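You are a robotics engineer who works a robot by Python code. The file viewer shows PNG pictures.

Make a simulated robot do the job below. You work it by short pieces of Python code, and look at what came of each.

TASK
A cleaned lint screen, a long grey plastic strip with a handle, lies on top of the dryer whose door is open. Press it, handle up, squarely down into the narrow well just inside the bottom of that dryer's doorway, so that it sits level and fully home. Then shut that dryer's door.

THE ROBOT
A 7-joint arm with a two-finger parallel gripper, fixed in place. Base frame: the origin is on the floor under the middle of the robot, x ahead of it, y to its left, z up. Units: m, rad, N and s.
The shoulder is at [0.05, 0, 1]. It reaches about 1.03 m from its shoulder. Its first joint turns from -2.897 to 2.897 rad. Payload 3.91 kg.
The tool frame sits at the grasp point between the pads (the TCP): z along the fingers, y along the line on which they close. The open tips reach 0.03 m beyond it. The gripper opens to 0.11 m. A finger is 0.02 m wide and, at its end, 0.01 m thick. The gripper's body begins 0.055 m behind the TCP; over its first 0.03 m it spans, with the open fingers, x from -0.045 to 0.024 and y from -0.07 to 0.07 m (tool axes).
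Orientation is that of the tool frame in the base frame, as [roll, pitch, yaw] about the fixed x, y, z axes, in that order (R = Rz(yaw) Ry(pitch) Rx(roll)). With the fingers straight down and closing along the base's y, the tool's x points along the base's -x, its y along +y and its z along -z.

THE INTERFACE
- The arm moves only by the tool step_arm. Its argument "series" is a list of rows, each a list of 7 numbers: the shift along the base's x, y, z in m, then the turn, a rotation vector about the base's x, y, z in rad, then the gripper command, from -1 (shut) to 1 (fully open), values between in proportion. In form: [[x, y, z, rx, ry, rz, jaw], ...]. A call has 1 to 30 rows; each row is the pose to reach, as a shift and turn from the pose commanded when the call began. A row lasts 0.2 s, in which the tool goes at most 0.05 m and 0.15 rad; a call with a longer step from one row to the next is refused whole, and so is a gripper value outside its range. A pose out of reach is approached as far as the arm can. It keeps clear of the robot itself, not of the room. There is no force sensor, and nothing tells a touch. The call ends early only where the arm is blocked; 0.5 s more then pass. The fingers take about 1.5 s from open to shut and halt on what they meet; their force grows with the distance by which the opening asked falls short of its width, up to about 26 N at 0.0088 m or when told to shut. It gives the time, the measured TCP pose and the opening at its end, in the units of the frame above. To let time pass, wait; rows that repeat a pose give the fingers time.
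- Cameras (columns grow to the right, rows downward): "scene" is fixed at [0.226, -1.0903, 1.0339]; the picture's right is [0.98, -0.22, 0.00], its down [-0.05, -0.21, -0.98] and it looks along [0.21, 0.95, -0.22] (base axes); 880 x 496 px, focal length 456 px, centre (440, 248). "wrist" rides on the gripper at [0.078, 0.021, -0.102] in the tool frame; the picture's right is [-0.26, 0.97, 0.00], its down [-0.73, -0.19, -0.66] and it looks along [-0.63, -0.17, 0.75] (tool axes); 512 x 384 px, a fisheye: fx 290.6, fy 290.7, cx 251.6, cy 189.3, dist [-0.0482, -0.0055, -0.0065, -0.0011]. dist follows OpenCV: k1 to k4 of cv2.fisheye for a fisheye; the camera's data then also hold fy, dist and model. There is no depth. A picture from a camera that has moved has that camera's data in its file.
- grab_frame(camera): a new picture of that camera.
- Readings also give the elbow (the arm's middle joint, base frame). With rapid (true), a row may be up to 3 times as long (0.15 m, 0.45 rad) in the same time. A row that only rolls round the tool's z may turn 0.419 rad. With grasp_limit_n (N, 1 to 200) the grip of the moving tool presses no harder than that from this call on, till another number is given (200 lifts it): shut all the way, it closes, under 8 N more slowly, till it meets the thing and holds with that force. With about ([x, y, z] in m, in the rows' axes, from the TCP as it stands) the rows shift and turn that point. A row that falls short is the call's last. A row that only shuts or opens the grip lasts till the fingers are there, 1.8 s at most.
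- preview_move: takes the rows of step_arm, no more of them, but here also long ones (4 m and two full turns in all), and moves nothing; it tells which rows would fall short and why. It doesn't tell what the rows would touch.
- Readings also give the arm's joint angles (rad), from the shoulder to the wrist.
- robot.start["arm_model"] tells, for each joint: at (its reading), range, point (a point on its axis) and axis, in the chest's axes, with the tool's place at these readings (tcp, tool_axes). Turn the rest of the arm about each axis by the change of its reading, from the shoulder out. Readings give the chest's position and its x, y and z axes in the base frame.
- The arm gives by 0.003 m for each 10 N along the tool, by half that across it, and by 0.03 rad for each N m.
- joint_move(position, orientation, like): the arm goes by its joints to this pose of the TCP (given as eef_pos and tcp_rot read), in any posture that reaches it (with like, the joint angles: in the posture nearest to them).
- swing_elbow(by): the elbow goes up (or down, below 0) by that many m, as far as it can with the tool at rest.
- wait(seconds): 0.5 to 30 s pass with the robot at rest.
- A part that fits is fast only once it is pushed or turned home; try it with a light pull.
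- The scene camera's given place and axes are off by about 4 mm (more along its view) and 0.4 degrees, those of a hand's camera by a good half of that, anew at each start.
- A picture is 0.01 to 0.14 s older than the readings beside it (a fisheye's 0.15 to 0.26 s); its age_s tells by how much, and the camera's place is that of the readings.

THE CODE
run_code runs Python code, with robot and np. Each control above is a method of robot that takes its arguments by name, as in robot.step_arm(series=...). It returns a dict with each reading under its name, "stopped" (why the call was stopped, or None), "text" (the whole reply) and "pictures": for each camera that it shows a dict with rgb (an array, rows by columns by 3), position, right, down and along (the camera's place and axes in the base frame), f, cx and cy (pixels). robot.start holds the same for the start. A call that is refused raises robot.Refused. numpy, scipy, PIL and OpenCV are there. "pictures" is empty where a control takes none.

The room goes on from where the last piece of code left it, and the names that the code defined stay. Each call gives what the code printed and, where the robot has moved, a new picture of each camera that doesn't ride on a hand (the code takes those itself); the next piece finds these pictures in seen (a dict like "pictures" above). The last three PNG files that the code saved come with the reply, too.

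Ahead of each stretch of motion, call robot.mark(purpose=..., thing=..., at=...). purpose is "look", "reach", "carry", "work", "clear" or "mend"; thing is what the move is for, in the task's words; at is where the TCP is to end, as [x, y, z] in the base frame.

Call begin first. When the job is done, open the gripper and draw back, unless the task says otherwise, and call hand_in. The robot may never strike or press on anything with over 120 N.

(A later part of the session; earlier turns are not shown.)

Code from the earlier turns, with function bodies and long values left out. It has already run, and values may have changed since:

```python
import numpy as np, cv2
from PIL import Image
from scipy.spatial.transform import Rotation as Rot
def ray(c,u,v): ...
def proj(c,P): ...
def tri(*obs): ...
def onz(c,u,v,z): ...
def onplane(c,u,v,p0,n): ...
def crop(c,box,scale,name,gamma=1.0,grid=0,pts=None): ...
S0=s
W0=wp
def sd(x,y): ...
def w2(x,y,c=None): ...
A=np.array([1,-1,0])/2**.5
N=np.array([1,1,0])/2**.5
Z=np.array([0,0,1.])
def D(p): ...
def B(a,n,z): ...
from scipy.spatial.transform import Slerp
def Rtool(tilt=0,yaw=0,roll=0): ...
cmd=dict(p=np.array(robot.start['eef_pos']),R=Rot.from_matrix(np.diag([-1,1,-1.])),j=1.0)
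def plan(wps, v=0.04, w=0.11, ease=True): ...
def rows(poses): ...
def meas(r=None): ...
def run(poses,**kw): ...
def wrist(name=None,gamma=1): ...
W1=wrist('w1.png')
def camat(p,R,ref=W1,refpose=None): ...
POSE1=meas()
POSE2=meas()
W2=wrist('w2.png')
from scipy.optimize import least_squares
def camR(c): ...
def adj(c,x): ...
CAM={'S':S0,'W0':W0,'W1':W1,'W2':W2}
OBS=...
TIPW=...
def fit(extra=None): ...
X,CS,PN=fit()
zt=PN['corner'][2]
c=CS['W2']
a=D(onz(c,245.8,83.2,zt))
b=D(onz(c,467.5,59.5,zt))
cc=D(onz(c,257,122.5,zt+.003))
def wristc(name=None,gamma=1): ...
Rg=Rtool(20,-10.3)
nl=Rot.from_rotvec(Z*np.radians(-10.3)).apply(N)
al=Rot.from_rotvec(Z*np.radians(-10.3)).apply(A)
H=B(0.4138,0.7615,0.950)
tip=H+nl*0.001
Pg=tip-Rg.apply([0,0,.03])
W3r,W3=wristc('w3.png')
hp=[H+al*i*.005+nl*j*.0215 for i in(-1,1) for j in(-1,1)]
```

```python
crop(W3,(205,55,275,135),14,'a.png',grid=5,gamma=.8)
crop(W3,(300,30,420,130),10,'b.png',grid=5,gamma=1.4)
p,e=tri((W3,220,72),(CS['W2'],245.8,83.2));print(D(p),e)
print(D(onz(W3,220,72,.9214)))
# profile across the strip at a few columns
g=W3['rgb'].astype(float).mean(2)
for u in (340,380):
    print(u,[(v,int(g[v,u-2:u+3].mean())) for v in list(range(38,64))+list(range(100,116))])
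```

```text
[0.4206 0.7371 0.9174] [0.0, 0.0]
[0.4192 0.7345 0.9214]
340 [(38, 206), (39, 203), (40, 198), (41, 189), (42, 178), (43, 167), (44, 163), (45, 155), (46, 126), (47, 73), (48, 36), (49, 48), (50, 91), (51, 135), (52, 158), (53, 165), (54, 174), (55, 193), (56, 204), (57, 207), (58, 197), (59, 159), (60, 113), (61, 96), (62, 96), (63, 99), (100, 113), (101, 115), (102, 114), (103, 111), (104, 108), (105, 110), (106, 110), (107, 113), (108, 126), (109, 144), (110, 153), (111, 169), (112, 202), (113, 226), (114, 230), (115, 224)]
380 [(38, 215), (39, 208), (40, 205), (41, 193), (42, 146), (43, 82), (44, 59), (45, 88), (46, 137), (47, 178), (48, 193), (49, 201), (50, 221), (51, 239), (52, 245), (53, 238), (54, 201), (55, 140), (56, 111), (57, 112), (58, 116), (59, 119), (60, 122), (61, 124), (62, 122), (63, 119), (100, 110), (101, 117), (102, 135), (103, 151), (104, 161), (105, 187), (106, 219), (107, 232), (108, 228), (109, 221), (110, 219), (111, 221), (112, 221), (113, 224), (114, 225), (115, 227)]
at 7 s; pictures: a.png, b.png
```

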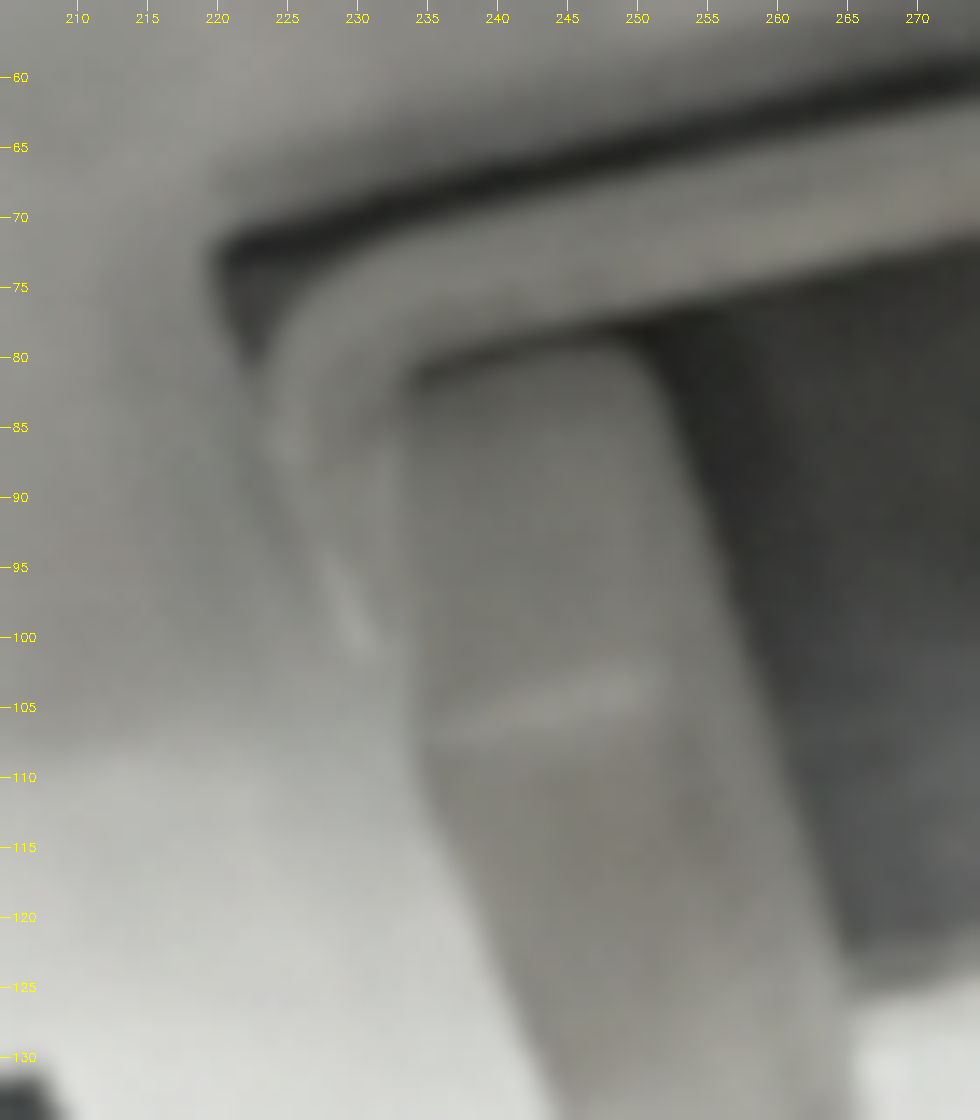

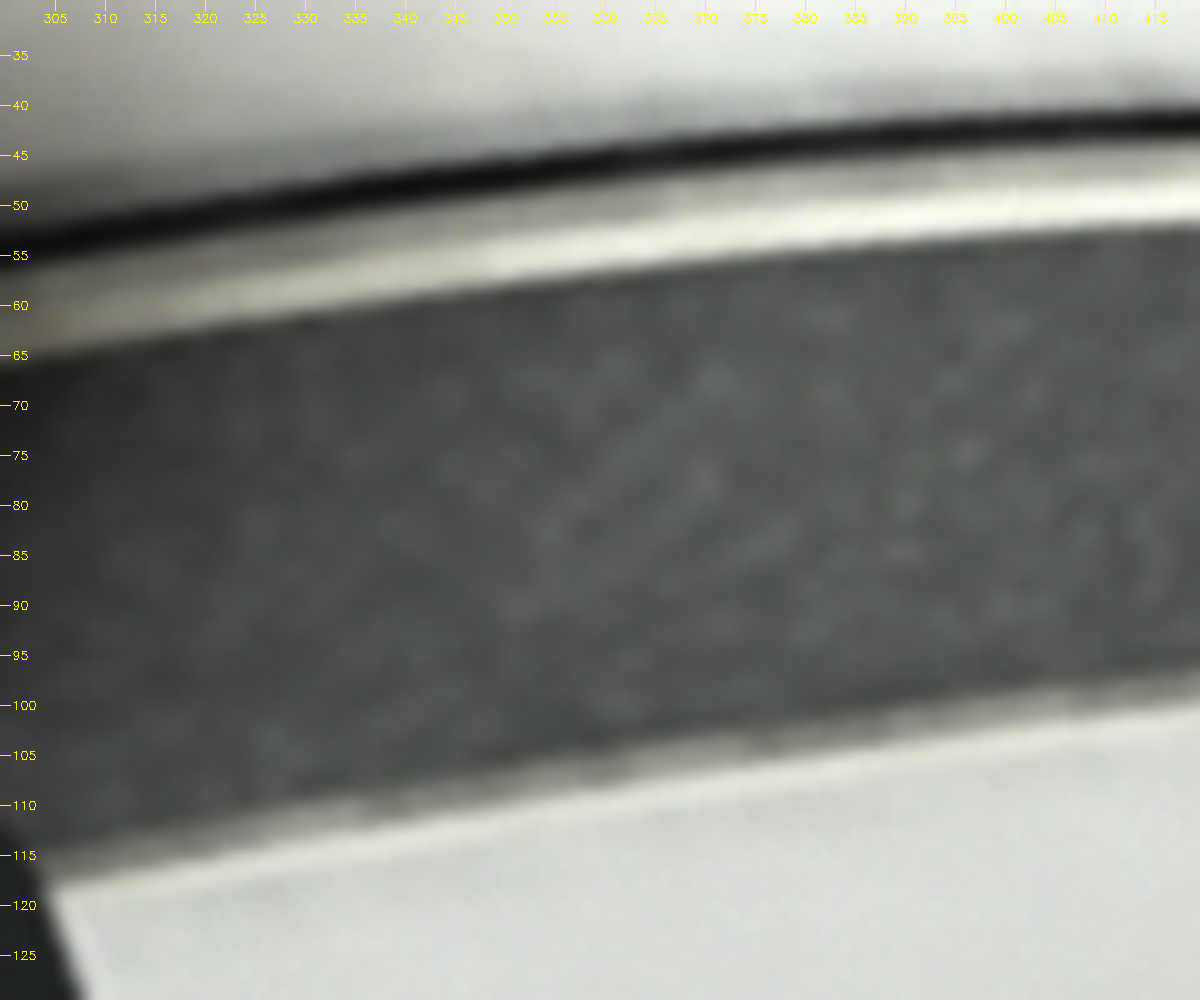

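```python
f=onz(W3,340,46.5,.9214);bk=onz(W3,340,115,.929);print('width',(bk-f)@nl,'front off',(f-H)@nl,'back off',(bk-H)@nl)
ps=plan([(Pg,Rg,-0.5)],v=0.012)
ps+= [(Pg,Rg,-1)]
r=run(ps)
POSE4=meas()
W4r,W4=wristc('w4.png')
```

```text
width 0.05364536928714427 front off -0.026213013287822235 back off 0.02743235599932203
t 9.5 stopped None D [0.4117 0.7506 0.962 ] err [-0.0004 -0.0018 -0.0012] rot err [-0.0003 -0.0072  0.0014] w 0.0112 q [-0.171, 0.885, 0.216, 0.998, -0.077, 0.934, -0.291] elbow [0.2294 0.324  1.2352]
at 10 s; pictures: scene, w4.png
```

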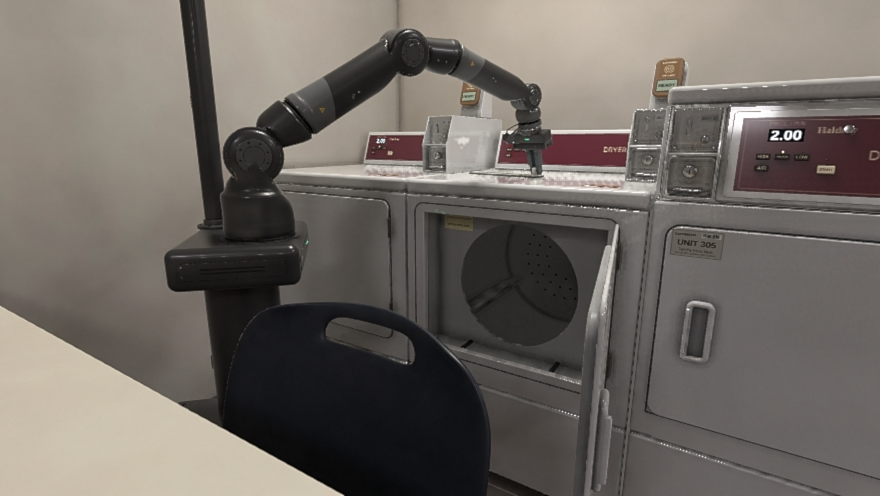

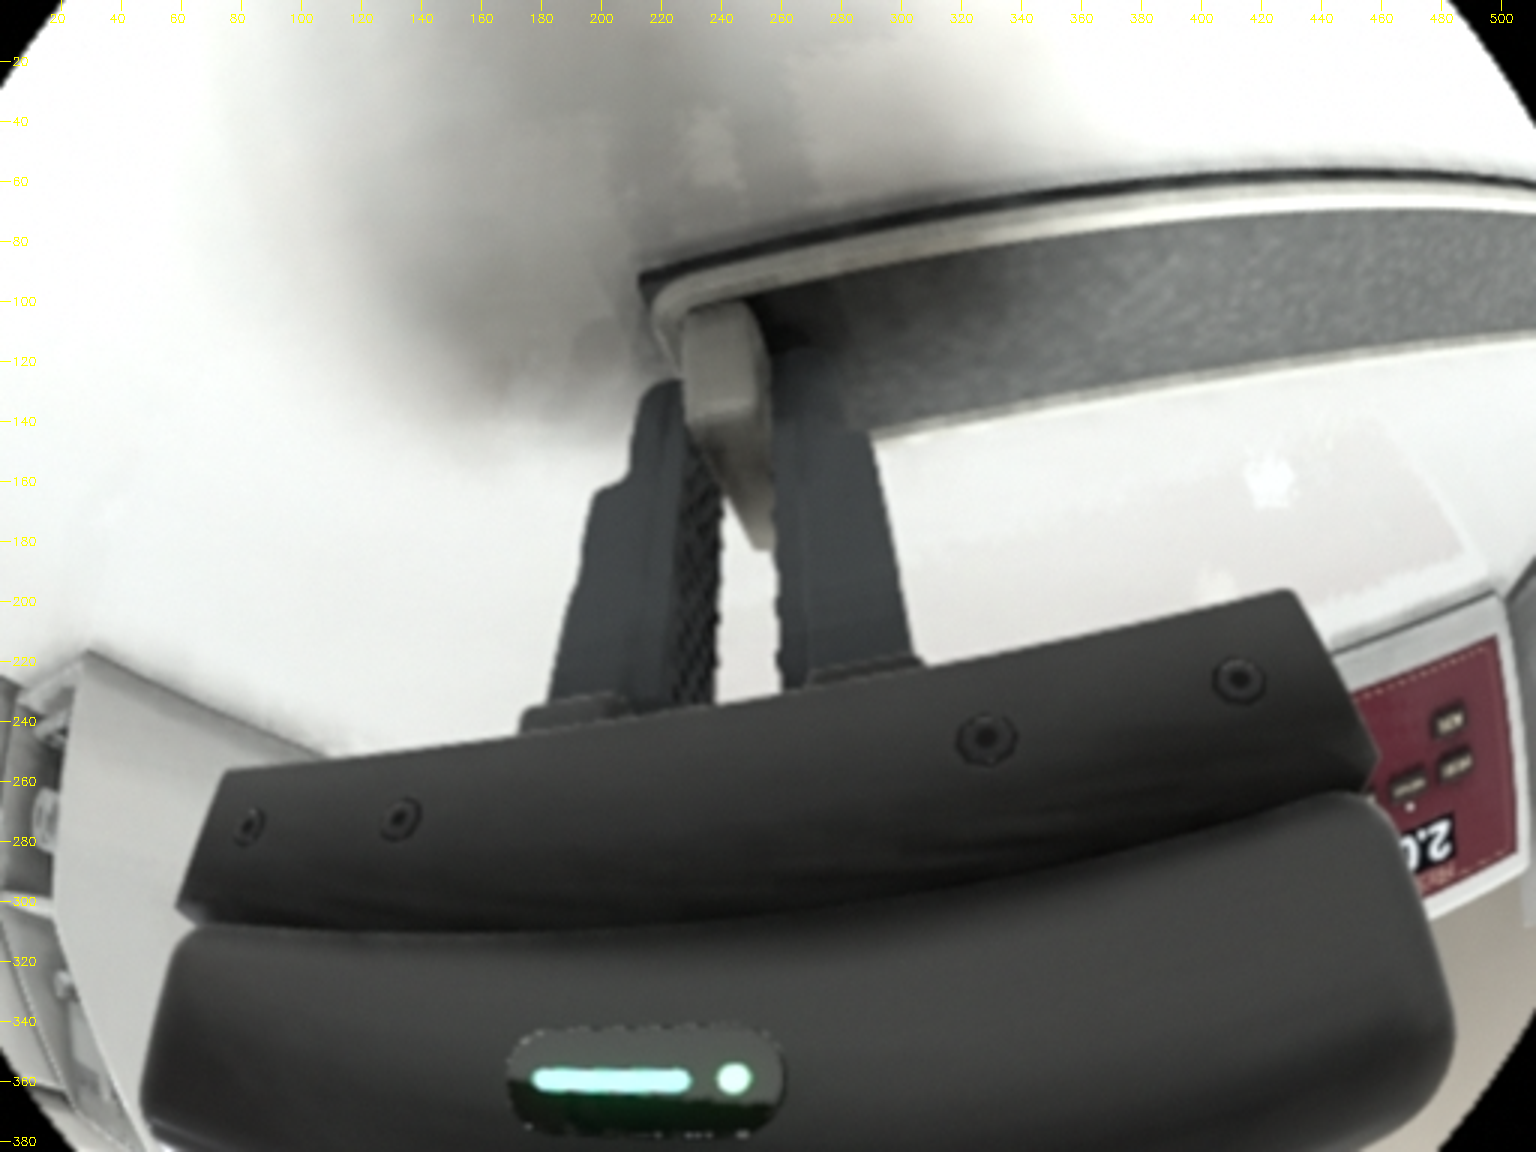

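```python
robot.mark(purpose='carry',thing='lint screen',at=[float(x) for x in B(0.549,0.555,0.447)])
r=run(plan([(Pg+Z*0.025-N*0.003,Rg,-1),(Pg+Z*0.05-N*0.03+A*0.005,Rtool(20,-9),-1),(B(0.44,0.62,1.025),Rtool(20,-5),-1)],v=0.025))
POSE5=meas()
W5r,W5=wristc('w5.png')
S5=robot.grab_frame(camera='scene')['pictures']['scene']
crop(S5,(460,100,570,190),12,'a.png',grid=5)
```

```text
t 11.9 stopped None D [0.441  0.6178 1.0246] err [ 0.001  -0.0022 -0.0004] rot err [-0.0003 -0.0024 -0.0014] w 0.0112 q [0.07, 0.599, 0.302, 1.368, 0.009, 0.892, -0.545] elbow [0.2295 0.2196 1.3256]
at 12 s; pictures: scene, w5.png, a.png
```

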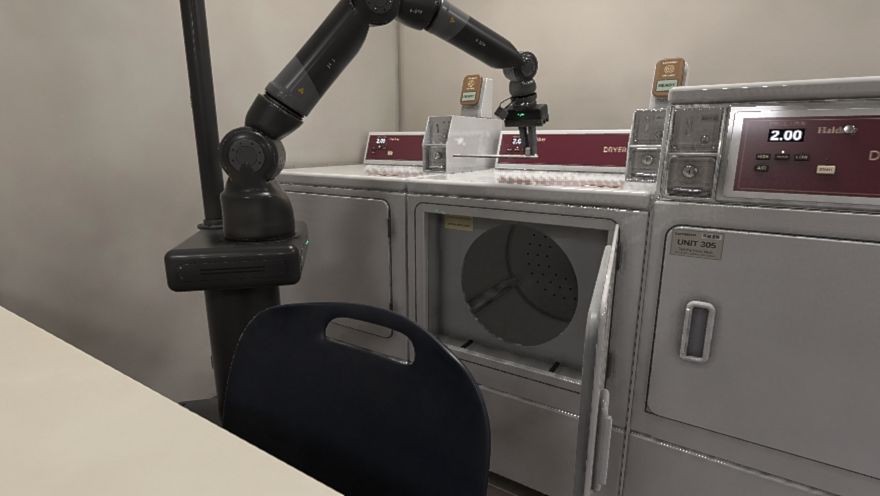

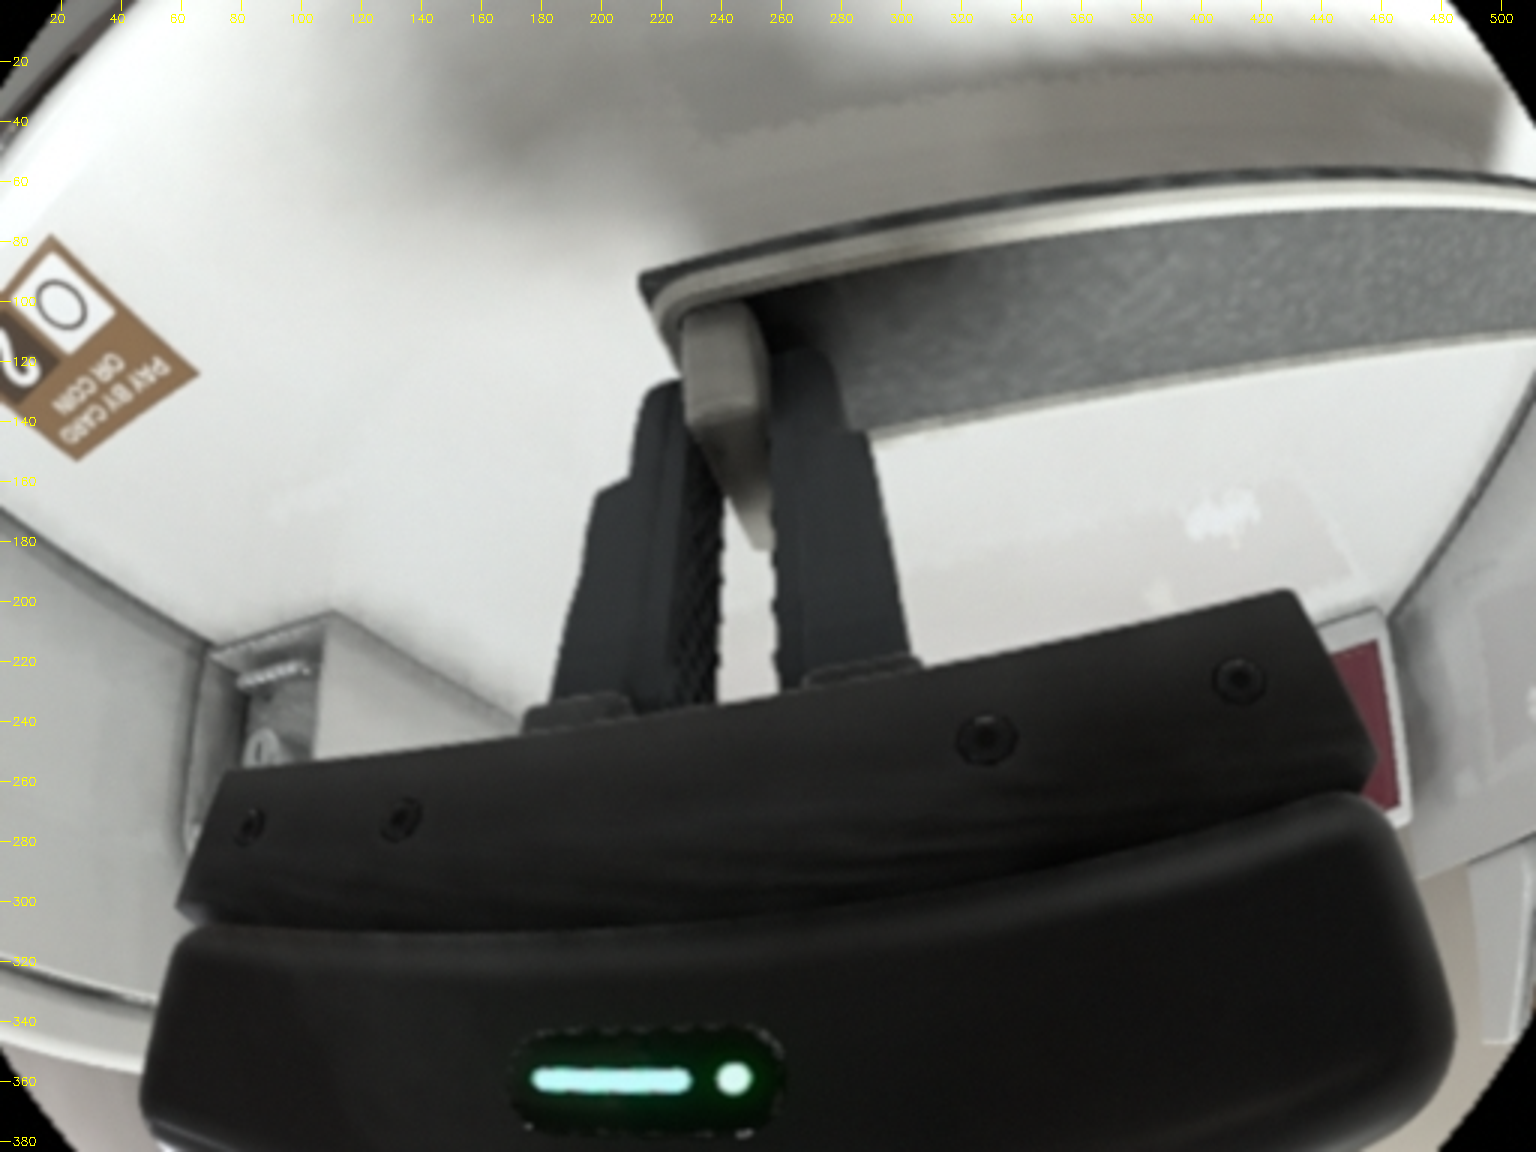

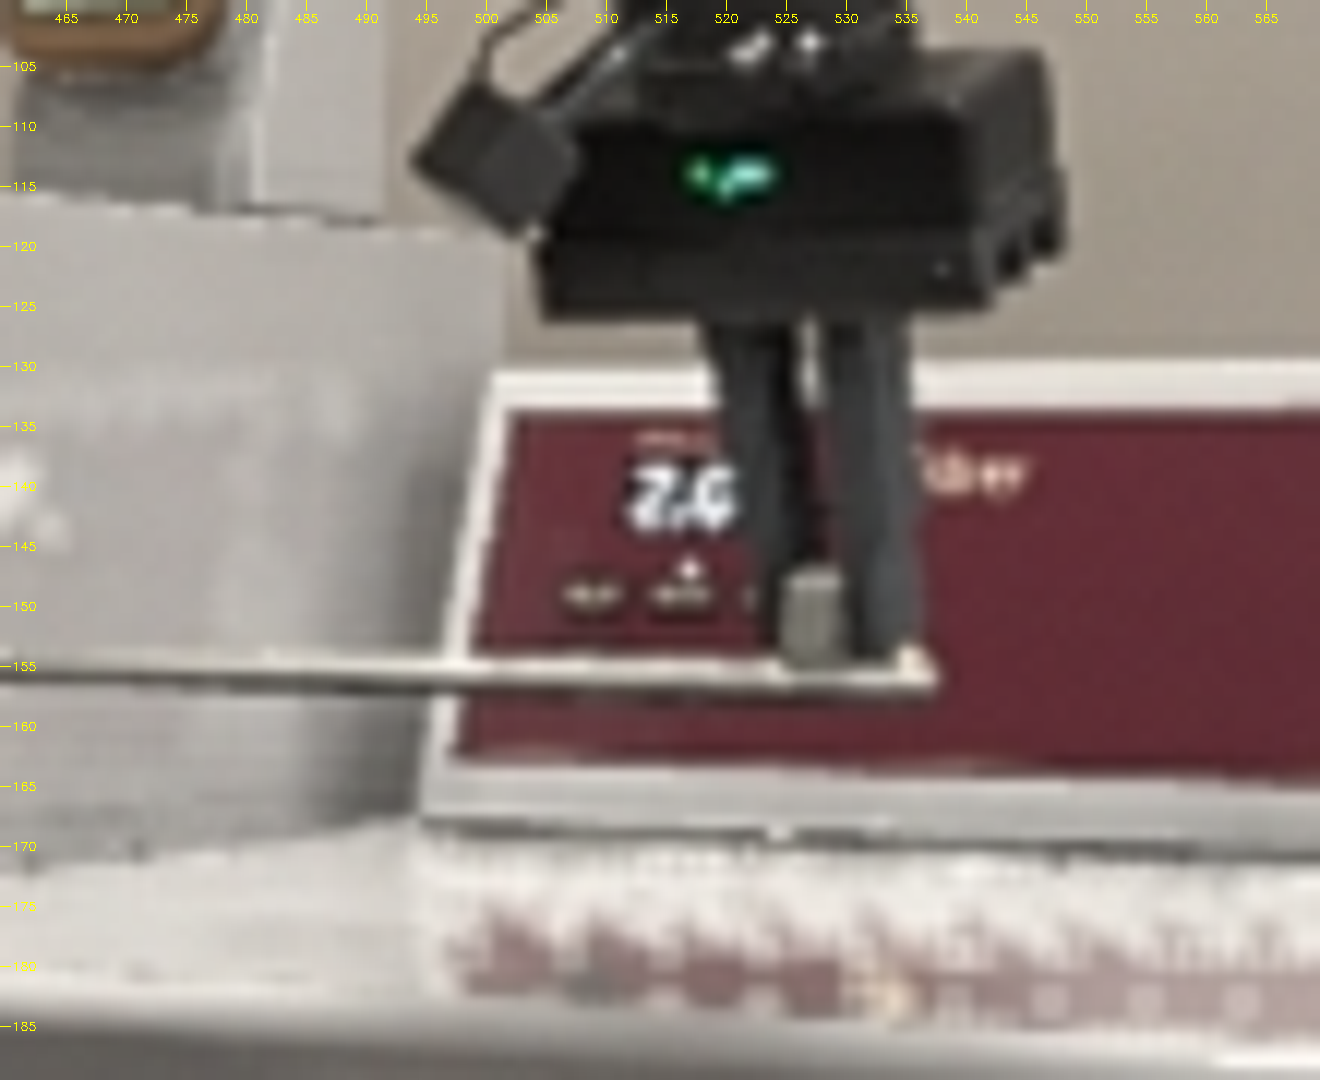

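```python
crop(W4,(200,75,260,135),12,'a.png',grid=5,gamma=.8)
p4,R4=POSE4
c0=onz(W4,212.5,90.3,.9214);print('corner',D(c0))
g=W4['rgb'].astype(float).mean(2)
def edge_v(g,u,v0,v1,sign):
    pr=g[v0:v1,u-1:u+2].mean(1);d=np.diff(pr)*sign;i=int(np.argmax(d[1:-1]))+1
    off=.5*(d[i-1]-d[i+1])/(d[i-1]-2*d[i]+d[i+1]);return v0+i+.5+off
g5=W5['rgb'].astype(float).mean(2)
E=[]
for u,v in[(260,78),(300,70),(340,63),(380,58),(420,56),(460,56),(500,58)]:
    ve=edge_v(g,u,v-5,v+5,-1);v5=edge_v(g5,u,v-5,v+5,-1);P=onz(W4,u,ve,.9214);E.append(D(P));print(u,round(ve,2),round(v5,2),D(P))
E=np.array(E);k=np.polyfit(E[:,0],E[:,1],1);yaw_s=np.degrees(np.arctan(k[0]));print('yaw',yaw_s)
al=Rot.from_rotvec(Z*np.radians(yaw_s)).apply(A);nl=np.cross(Z,al)
LS,WS=0.2617,0.054
SC=np.array([c0,c0-al*LS,c0-al*LS+nl*WS,c0+nl*WS])
SCt=R4.inv().apply(SC-p4)
Rs_t=R4.inv()*Rot.from_matrix(np.stack([al,nl,Z],1))  # strip frame in tool
def strip(pose): return pose[0]+pose[1].apply(SCt)
crop(CS['S']|{'rgb':S5['rgb']},(440,140,550,170),12,'b.png',grid=5,pts=strip(POSE5))
Rw=Rot.from_matrix(np.stack([A,N,Z],1))*Rs_t.inv()
print('Rw vs nominal',D((Rw*Rtool(20).inv()).as_rotvec()))
off=Rw.apply(SCt.mean(0));print('centre offset',D(off))
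well=[B(a,n,.405) for a,n in[(.286,.533),(.286,.596),(.568,.533),(.568,.596)]]
for a,n,z in[(.549,.44,.53),(.549,.42,.55),(.549,.46,.50),(.53,.41,.56),(.549,.555,.49)]:
    print(a,n,z,proj(camat(B(a,n,z),Rw,W4,POSE4),well).round().tolist())
```

```text
corner [0.4197 0.734  0.9214]
260 78.26 78.33 [0.3954 0.7383 0.9214]
300 70.19 70.17 [0.3755 0.742  0.9214]
340 63.62 63.35 [0.3551 0.7457 0.9214]
380 58.91 58.48 [0.3332 0.7497 0.9214]
420 56.06 55.6 [0.3082 0.7542 0.9214]
460 55.66 55.21 [0.2778 0.7598 0.9214]
500 58.23 57.75 [0.2362 0.7672 0.9214]
yaw -10.280008203616745
Rw vs nominal [ 0.0009 -0.0071  0.001 ]
centre offset [-0.1201  0.0121 -0.0406]
0.549 0.44 0.53 [[479.0, 81.0], [466.0, 115.0], [242.0, 115.0], [257.0, 151.0]]
0.549 0.42 0.55 [[467.0, 82.0], [456.0, 114.0], [246.0, 113.0], [259.0, 147.0]]
0.549 0.46 0.5 [[497.0, 88.0], [481.0, 124.0], [238.0, 124.0], [255.0, 163.0]]
0.53 0.41 0.56 [[452.0, 82.0], [441.0, 114.0], [231.0, 117.0], [246.0, 149.0]]
0.549 0.555 0.49 [[520.0, 30.0], [509.0, 74.0], [197.0, 41.0], [227.0, 107.0]]
at 12 s; pictures: a.png, b.png
```

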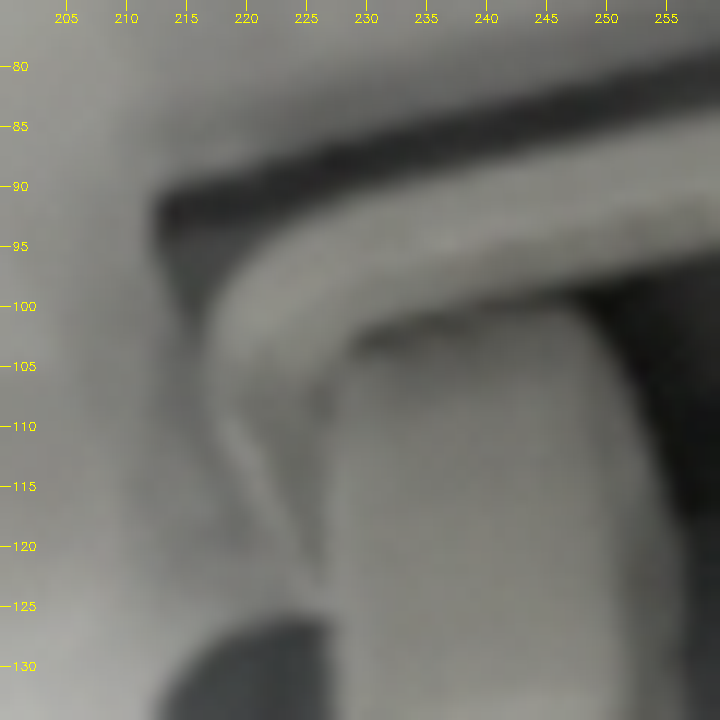

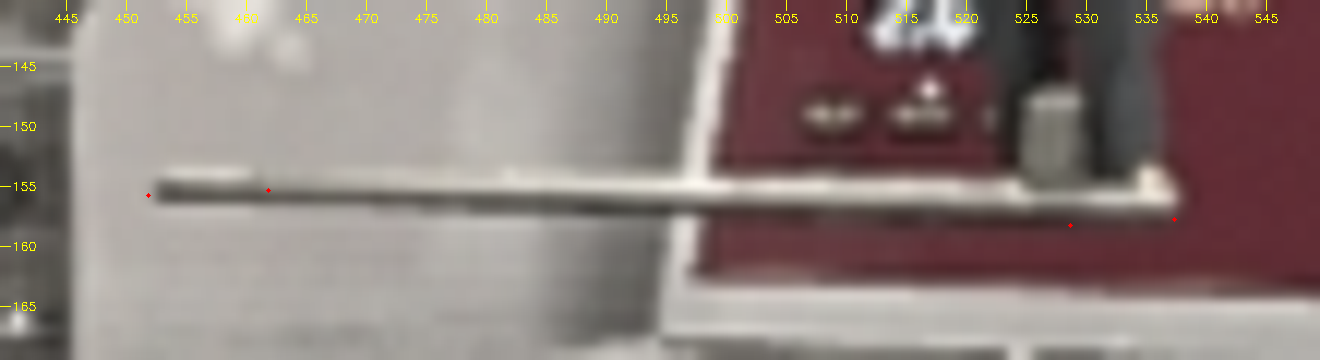

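```python
from scipy.interpolate import CubicSpline
def spline(wps,v=0.04,w=0.11):
    P=np.array([cmd['p']]+[np.array(x[0]) for x in wps]);Rs=[cmd['R']]+[x[1] for x in wps];J=[cmd['j']]+[x[2] for x in wps]
    T=np.r_[0,np.cumsum(np.maximum(np.linalg.norm(np.diff(P,axis=0),axis=1),1e-3))]
    cs=CubicSpline(T,P,bc_type='natural');sl=Slerp(T,Rot.concatenate(Rs))
    tt=np.linspace(0,T[-1],120)[1:];tt[-1]=T[-1]
    return plan([(cs(t),sl(t),float(np.interp(t,T,J))) for t in tt],v,w)
ps=spline([(B(0.485,0.48,1.012),Rtool(20,-1),-1),(B(0.515,0.415,0.94),Rw,-1),(B(0.535,0.41,0.79),Rw,-1),(B(0.543,0.445,0.66),Rw,-1),(B(0.547,0.515,0.565),Rw,-1)],v=0.042)
print(len(ps));print(np.array([D(p[0]) for p in ps]).round(3))
pv=robot.preview_move(series=rows(ps));print(pv['text'])
if 'every row' in pv['text']:
    r=run(ps)
    POSE6=meas()
    W6r,W6=wristc('w6.png',gamma=.8)
```

```text
18
[[0.446 0.599 1.027]
 [0.458 0.561 1.028]
 [0.47  0.523 1.026]
 [0.482 0.487 1.015]
 [0.495 0.455 0.995]
 [0.507 0.43  0.967]
 [0.517 0.412 0.932]
 [0.524 0.404 0.894]
 [0.529 0.403 0.855]
 [0.533 0.406 0.815]
 [0.536 0.412 0.776]
 [0.539 0.419 0.737]
 [0.541 0.43  0.698]
 [0.543 0.444 0.661]
 [0.545 0.465 0.627]
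 [0.546 0.489 0.595]
 [0.547 0.507 0.574]
 [0.547 0.515 0.565]]
every row is in reach
t 16.1 stopped None D [0.5469 0.5137 0.5642] err [-0.0001 -0.0013 -0.0008] rot err [-0.001  -0.     -0.0034] w 0.0112 q [0.284, 1.309, 0.274, 1.316, 0.087, 0.332, -1.1] elbow [0.392  0.2447 1.0737]
at 16 s; pictures: scene, w6.png
```

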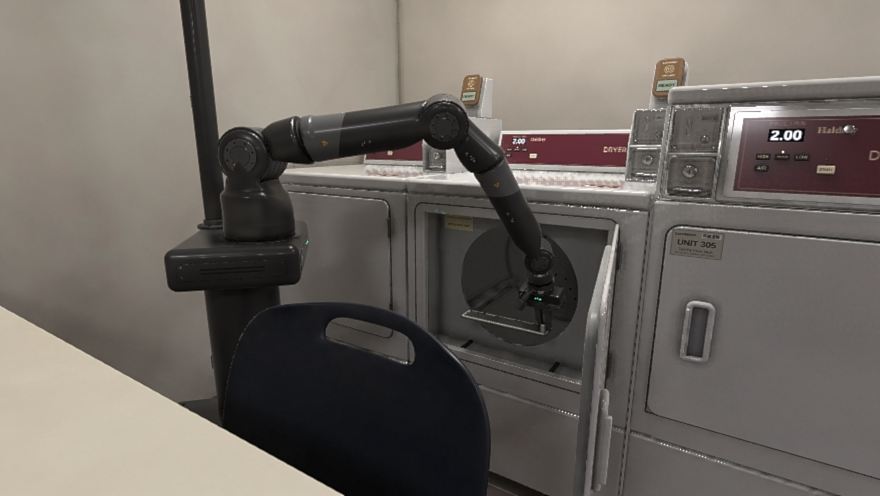

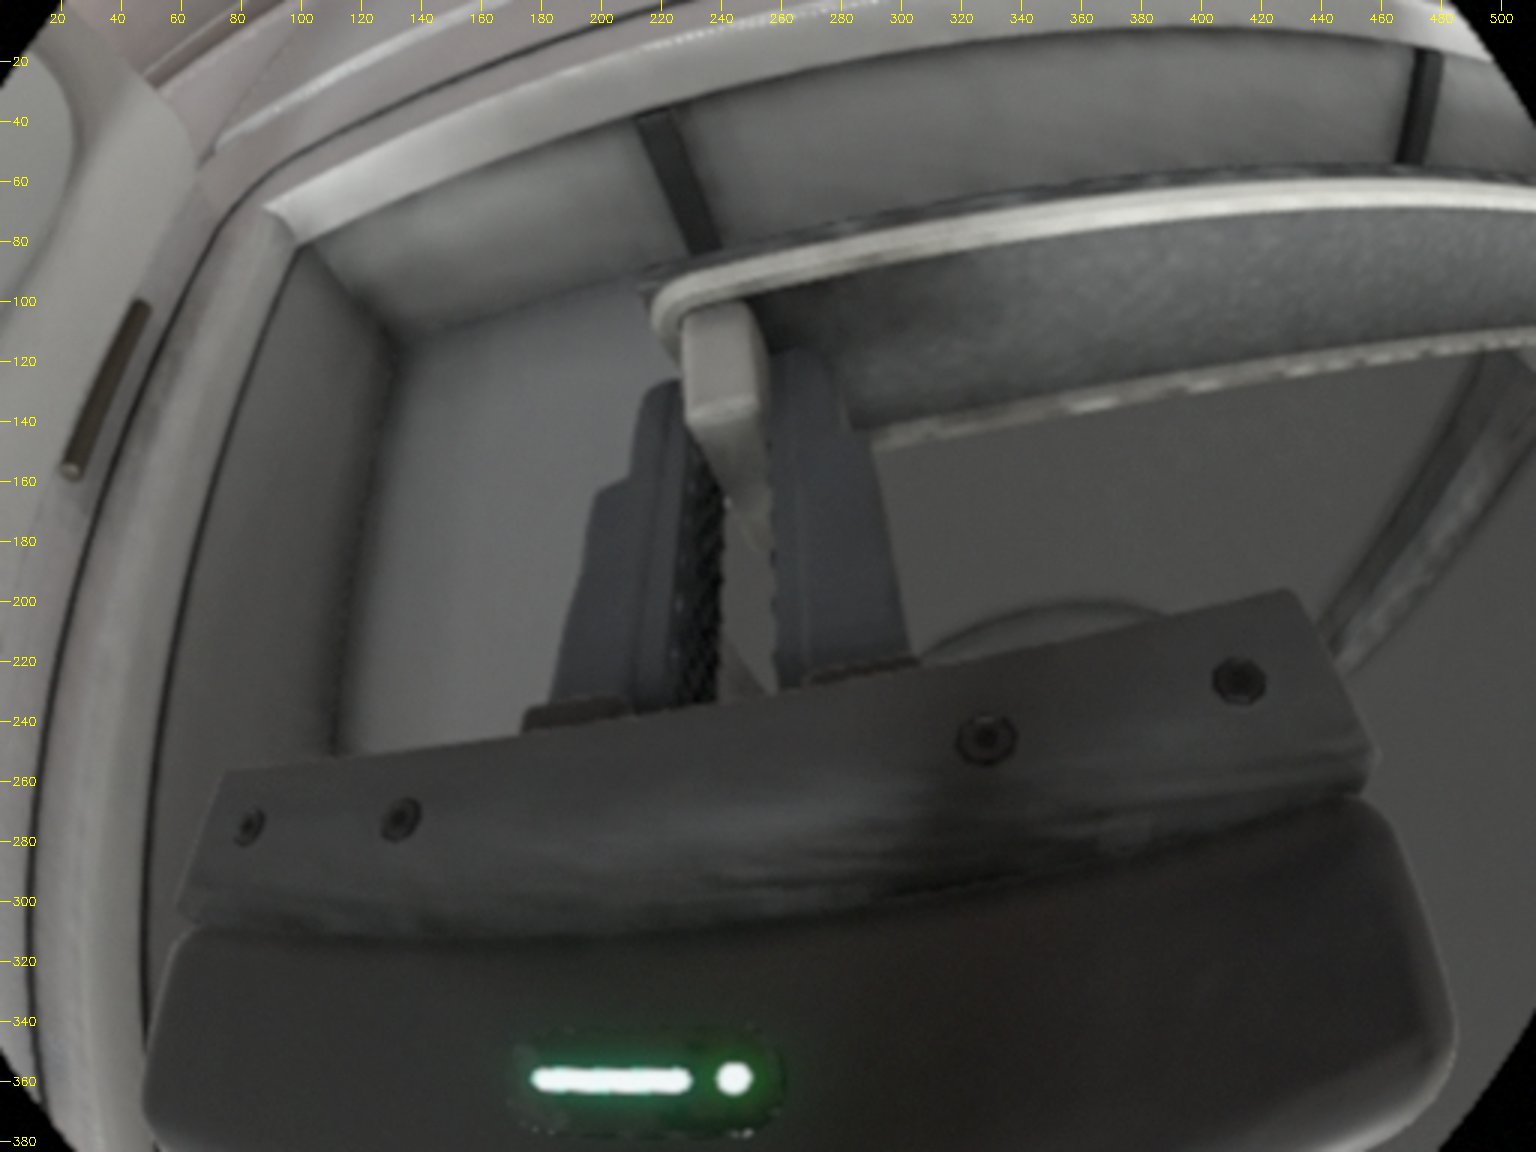

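```python
# average a few frames to cut grain
fr=[robot.grab_frame(camera='wrist')['pictures']['wrist']['rgb'].astype(float) for i in range(4)]
W6['rgb']=W6r['rgb']=np.mean(fr,0).astype(np.uint8)
crop(W6,(185,15,275,100),12,'a.png',grid=5,gamma=.55)
crop(W6,(435,0,512,70),14,'b.png',grid=5,gamma=.55)
crop(W6,(70,45,200,135),10,'c.png',grid=5,gamma=.6)
```

```text
at 16 s; pictures: a.png, b.png, c.png
```

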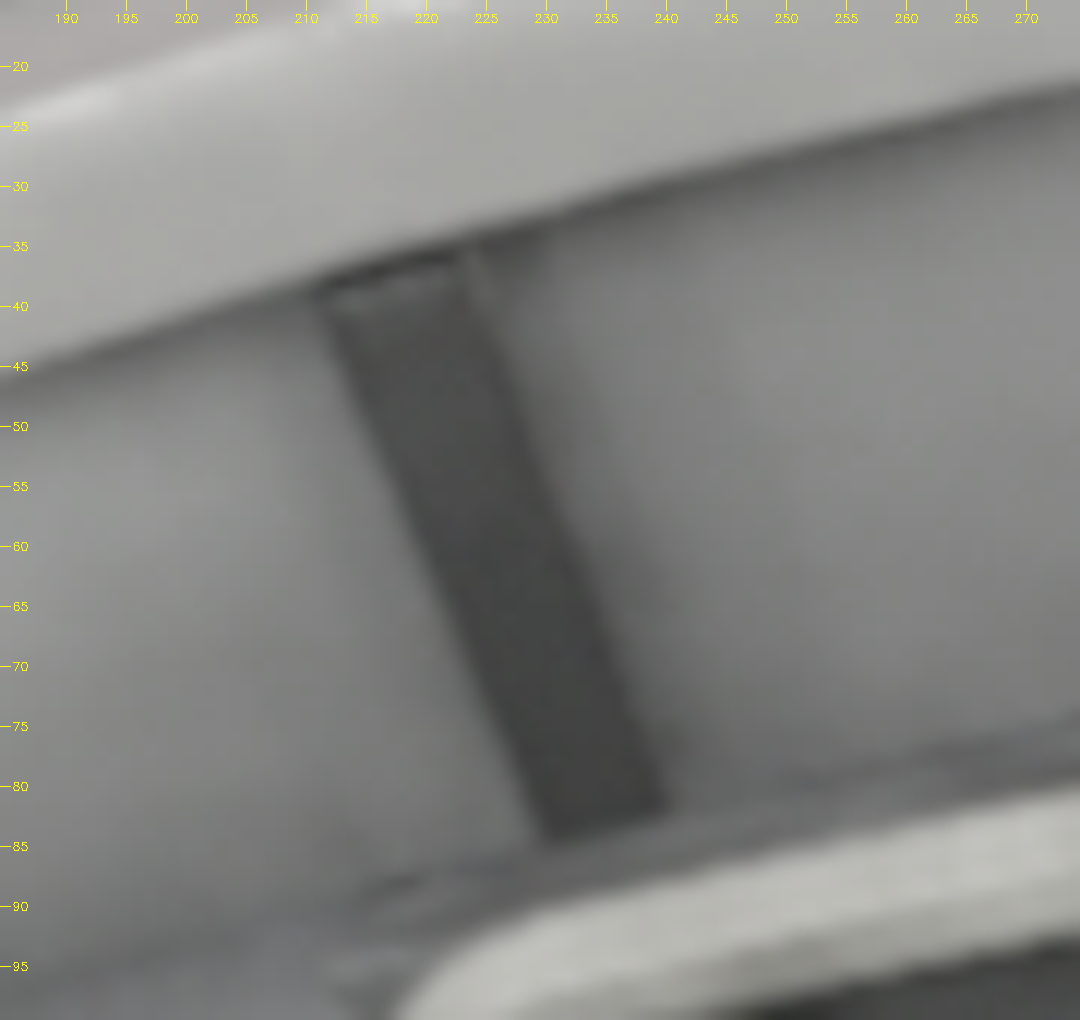

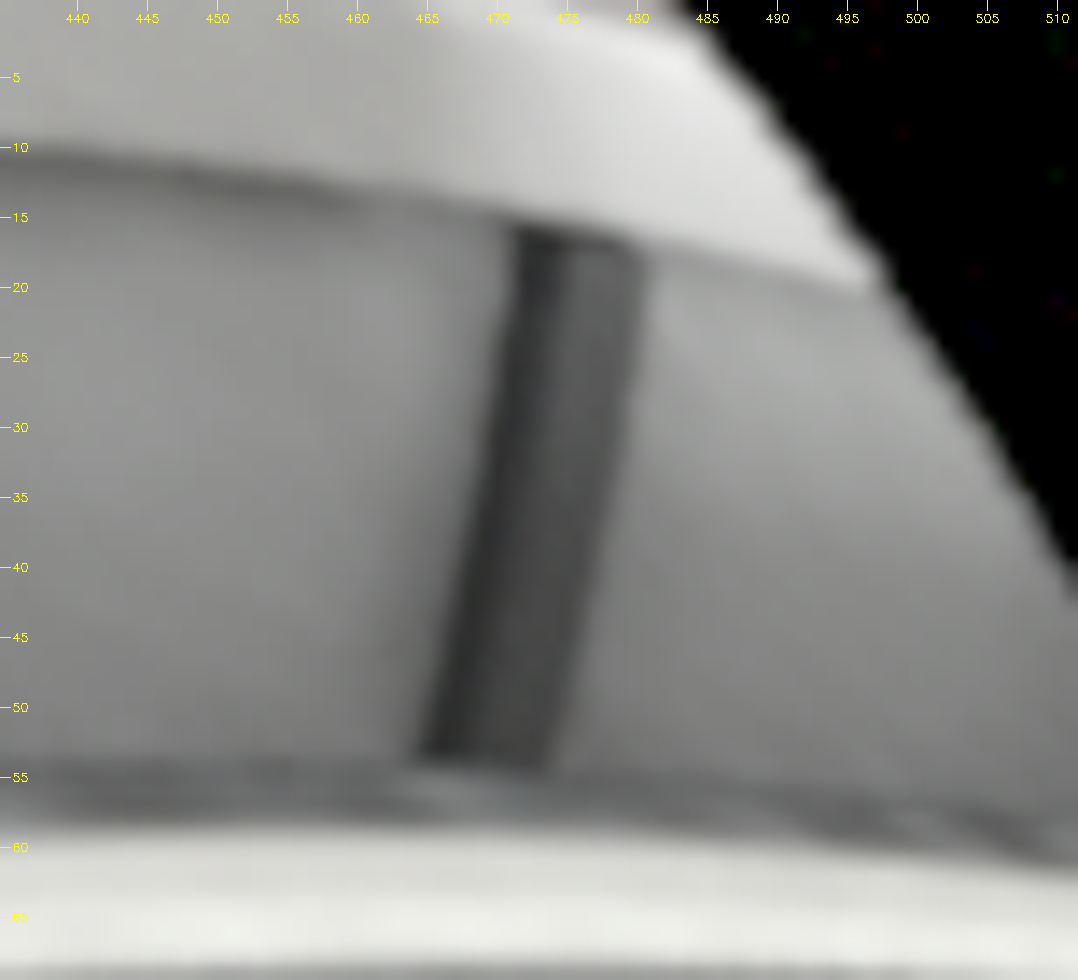

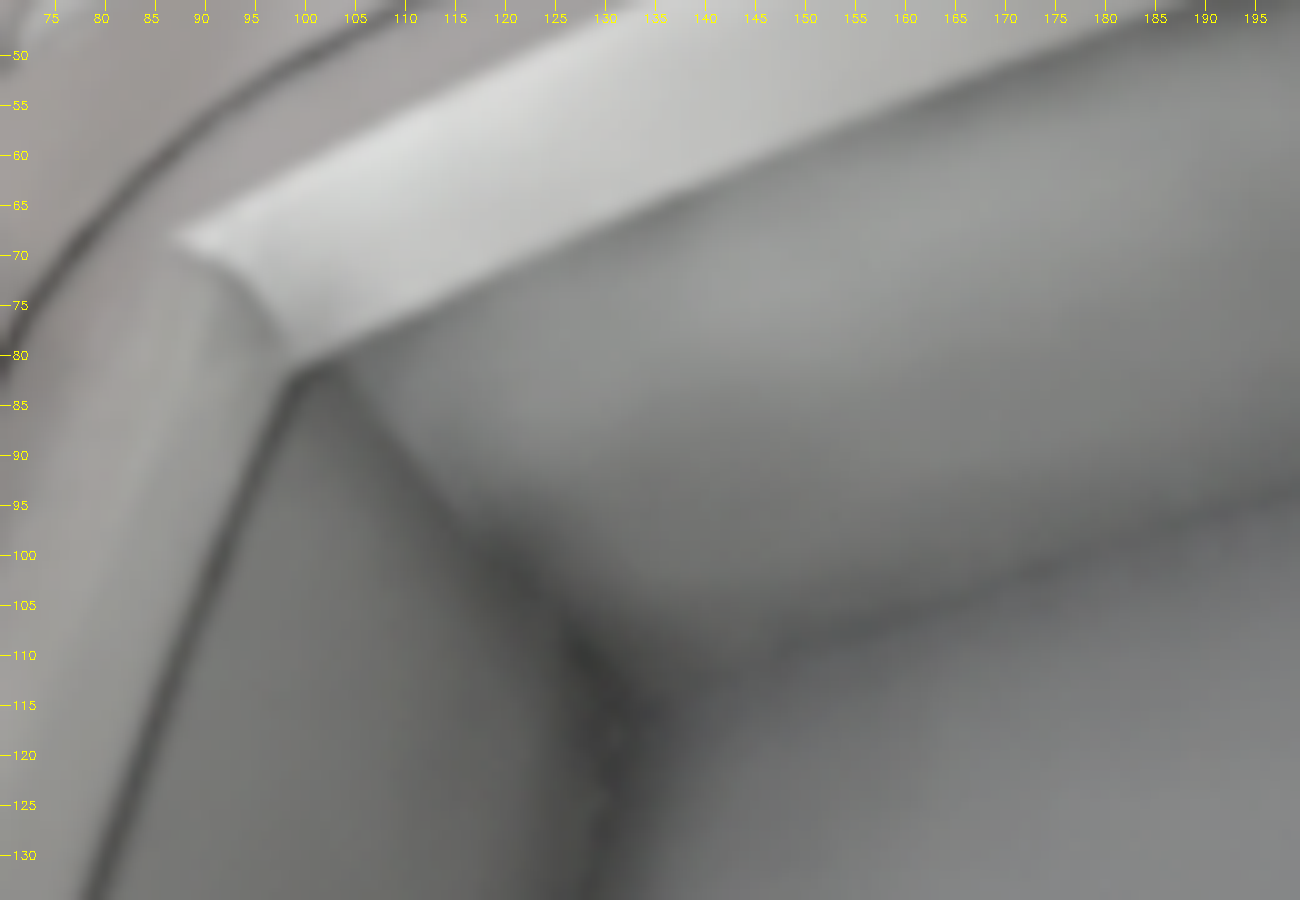

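```python
def prof_edge(c,P0,P1,sign,n=15,half=4,ch=None):
    g=cv2.GaussianBlur(c['rgb'].astype(np.float32).mean(2),(0,0),.5);out=[]
    from scipy.ndimage import map_coordinates
    for t in np.linspace(0,1,n):
        P=P0+(P1-P0)*t;q=proj(c,P)[0];q2=proj(c,P+(P1-P0)*1e-3)[0];d=(q2-q)/np.linalg.norm(q2-q);nr=np.array([-d[1],d[0]])
        if nr[1]<0: nr=-nr
        s=np.arange(-half,half+.01,.25)
        pr=np.mean([map_coordinates(g,[q[1]+s*nr[1]+k*d[1],q[0]+s*nr[0]+k*d[0]],order=3,mode='nearest') for k in(-1,0,1)],0)
        dd=np.gradient(pr)*sign;i=np.argmax(dd);out.append(q+nr*s[i])
    return np.array(out)
Sc=CS['S']
def line_from(views):
    def res(x):
        r=[]
        for c,pts in views:
            for u,v in pts:
                o,d=ray(c,u,v);P0=B(.427,x[0],x[1]);dirv=A+N*x[2]
                m=np.cross(d,dirv);m/=np.linalg.norm(m);r.append((P0-o)@m/np.linalg.norm(P0-o)*c['f'])
        return np.array(r)
    s=least_squares(res,[.53,.41,0],loss='soft_l1',f_scale=.5,x_scale=.01);return s.x,np.abs(s.fun).mean()
v6=prof_edge(W6,onz(W6,110,76.5,.41),onz(W6,495,20,.41),-1,n=25)
v1=prof_edge(CS['W1'],onz(CS['W1'],185,39.5,.41),onz(CS['W1'],345,5.5,.41),-1,n=20,half=3)
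vs=prof_edge(Sc,onz(Sc,470,348.7,.41),onz(Sc,575,377.7,.41),1,n=20,half=2)
x,e=line_from([(W6,v6),(CS['W1'],v1),(Sc,vs)]);print('sill inner edge',x,e)
print(line_from([(W6,v6),(CS['W1'],v1)]),line_from([(W6,v6),(Sc,vs)]))
zs=x[1]
print('W6 sill pts',np.array([D(onz(W6,u,v,zs)) for u,v in v6[::4]]))
for z in(.40,.405,.41):
    print('z',z)
    for nm,pts in dict(Router=[(211,39.5),(229.5,85)],Rinner=[(222.5,37),(238.5,81)],Rinner_b=[(225,36),(240.5,81)],Lin_b=[(471,16),(464.3,53.5)],Lin_t=[(475,17),(468.5,54)],Lout=[(481,18),(474,54)],back=[(150,108.5),(175,101),(198,94)]).items():
        print('  ',nm,[D(onz(W6,u,v,z))[:2] for u,v in pts])
p,e=tri((W6,99,81.5),(CS['W1'],174.5,44));print('sill corner',D(p),e)
p,e=tri((W6,217,38.5),(CS['W1'],216.3,31.3),(Sc,551,371));print('Rf',D(p),e)
```

```text
sill inner edge [0.5322 0.4054 0.0011] 0.4599903438284696
(array([0.5258, 0.4177, 0.0011]), np.float64(0.11455051906639857)) (array([0.5331, 0.4042, 0.0007]), np.float64(0.0714551997246595))
W6 sill pts [[0.6823 0.5325 0.4054]
 [0.6093 0.5325 0.4054]
 [0.5363 0.5324 0.4054]
 [0.4633 0.5326 0.4054]
 [0.3903 0.5325 0.4054]
 [0.3172 0.5323 0.4054]
 [0.2441 0.5322 0.4054]]
z 0.4
   Router [array([0.5744, 0.5381]), array([0.5752, 0.5987])]
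   Rinner [array([0.5637, 0.539 ]), array([0.5648, 0.5964])]
   Rinner_b [array([0.5612, 0.5387]), array([0.5629, 0.5971])]
   Lin_b [array([0.2874, 0.5379]), array([0.2867, 0.5972])]
   Lin_t [array([0.2798, 0.5382]), array([0.2785, 0.5978])]
   Lout [array([0.268 , 0.5379]), array([0.2677, 0.5974])]
   back [array([0.6696, 0.5978]), array([0.638, 0.599]), array([0.6106, 0.599 ])]
z 0.405
   Router [array([0.5733, 0.5353]), array([0.5741, 0.5946])]
   Rinner [array([0.5628, 0.5362]), array([0.5639, 0.5924])]
   Rinner_b [array([0.5604, 0.5359]), array([0.562 , 0.5931])]
   Lin_b [array([0.2924, 0.5351]), array([0.2917, 0.5932])]
   Lin_t [array([0.285 , 0.5355]), array([0.2837, 0.5938])]
   Lout [array([0.2734, 0.5351]), array([0.2731, 0.5933])]
   back [array([0.6665, 0.5937]), array([0.6356, 0.5949]), array([0.6087, 0.595 ])]
z 0.41
   Router [array([0.5722, 0.5325]), array([0.573 , 0.5906])]
   Rinner [array([0.562 , 0.5334]), array([0.5631, 0.5884])]
   Rinner_b [array([0.5596, 0.5331]), array([0.5612, 0.589 ])]
   Lin_b [array([0.2974, 0.5323]), array([0.2968, 0.5892])]
   Lin_t [array([0.2902, 0.5327]), array([0.2889, 0.5897])]
   Lout [array([0.2789, 0.5324]), array([0.2786, 0.5893])]
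   back [array([0.6634, 0.5897]), array([0.6331, 0.5908]), array([0.6069, 0.5909])]
sill corner [0.6956 0.5307 0.4081] [0.0007, 0.0007]
Rf [0.5688 0.5354 0.4051] [0.0011, 0.0017, 0.002]
at 16 s; pictures: none, as the robot has not moved
```

```python
fr=[robot.grab_frame(camera='scene')['pictures']['scene']['rgb'].astype(float) for i in range(4)]
S6=dict(Sc);S6['rgb']=np.mean(fr,0).astype(np.uint8)
st=strip(POSE6)
crop(S6,(450,295,580,385),11,'a.png',grid=5,gamma=.6,pts=st)
crop(W5,(0,70,80,160),10,'b.png',grid=5)
crop(CS['W2'],(0,50,60,130),10,'c.png',grid=5)
```

```text
at 16 s; pictures: a.png, b.png, c.png
```

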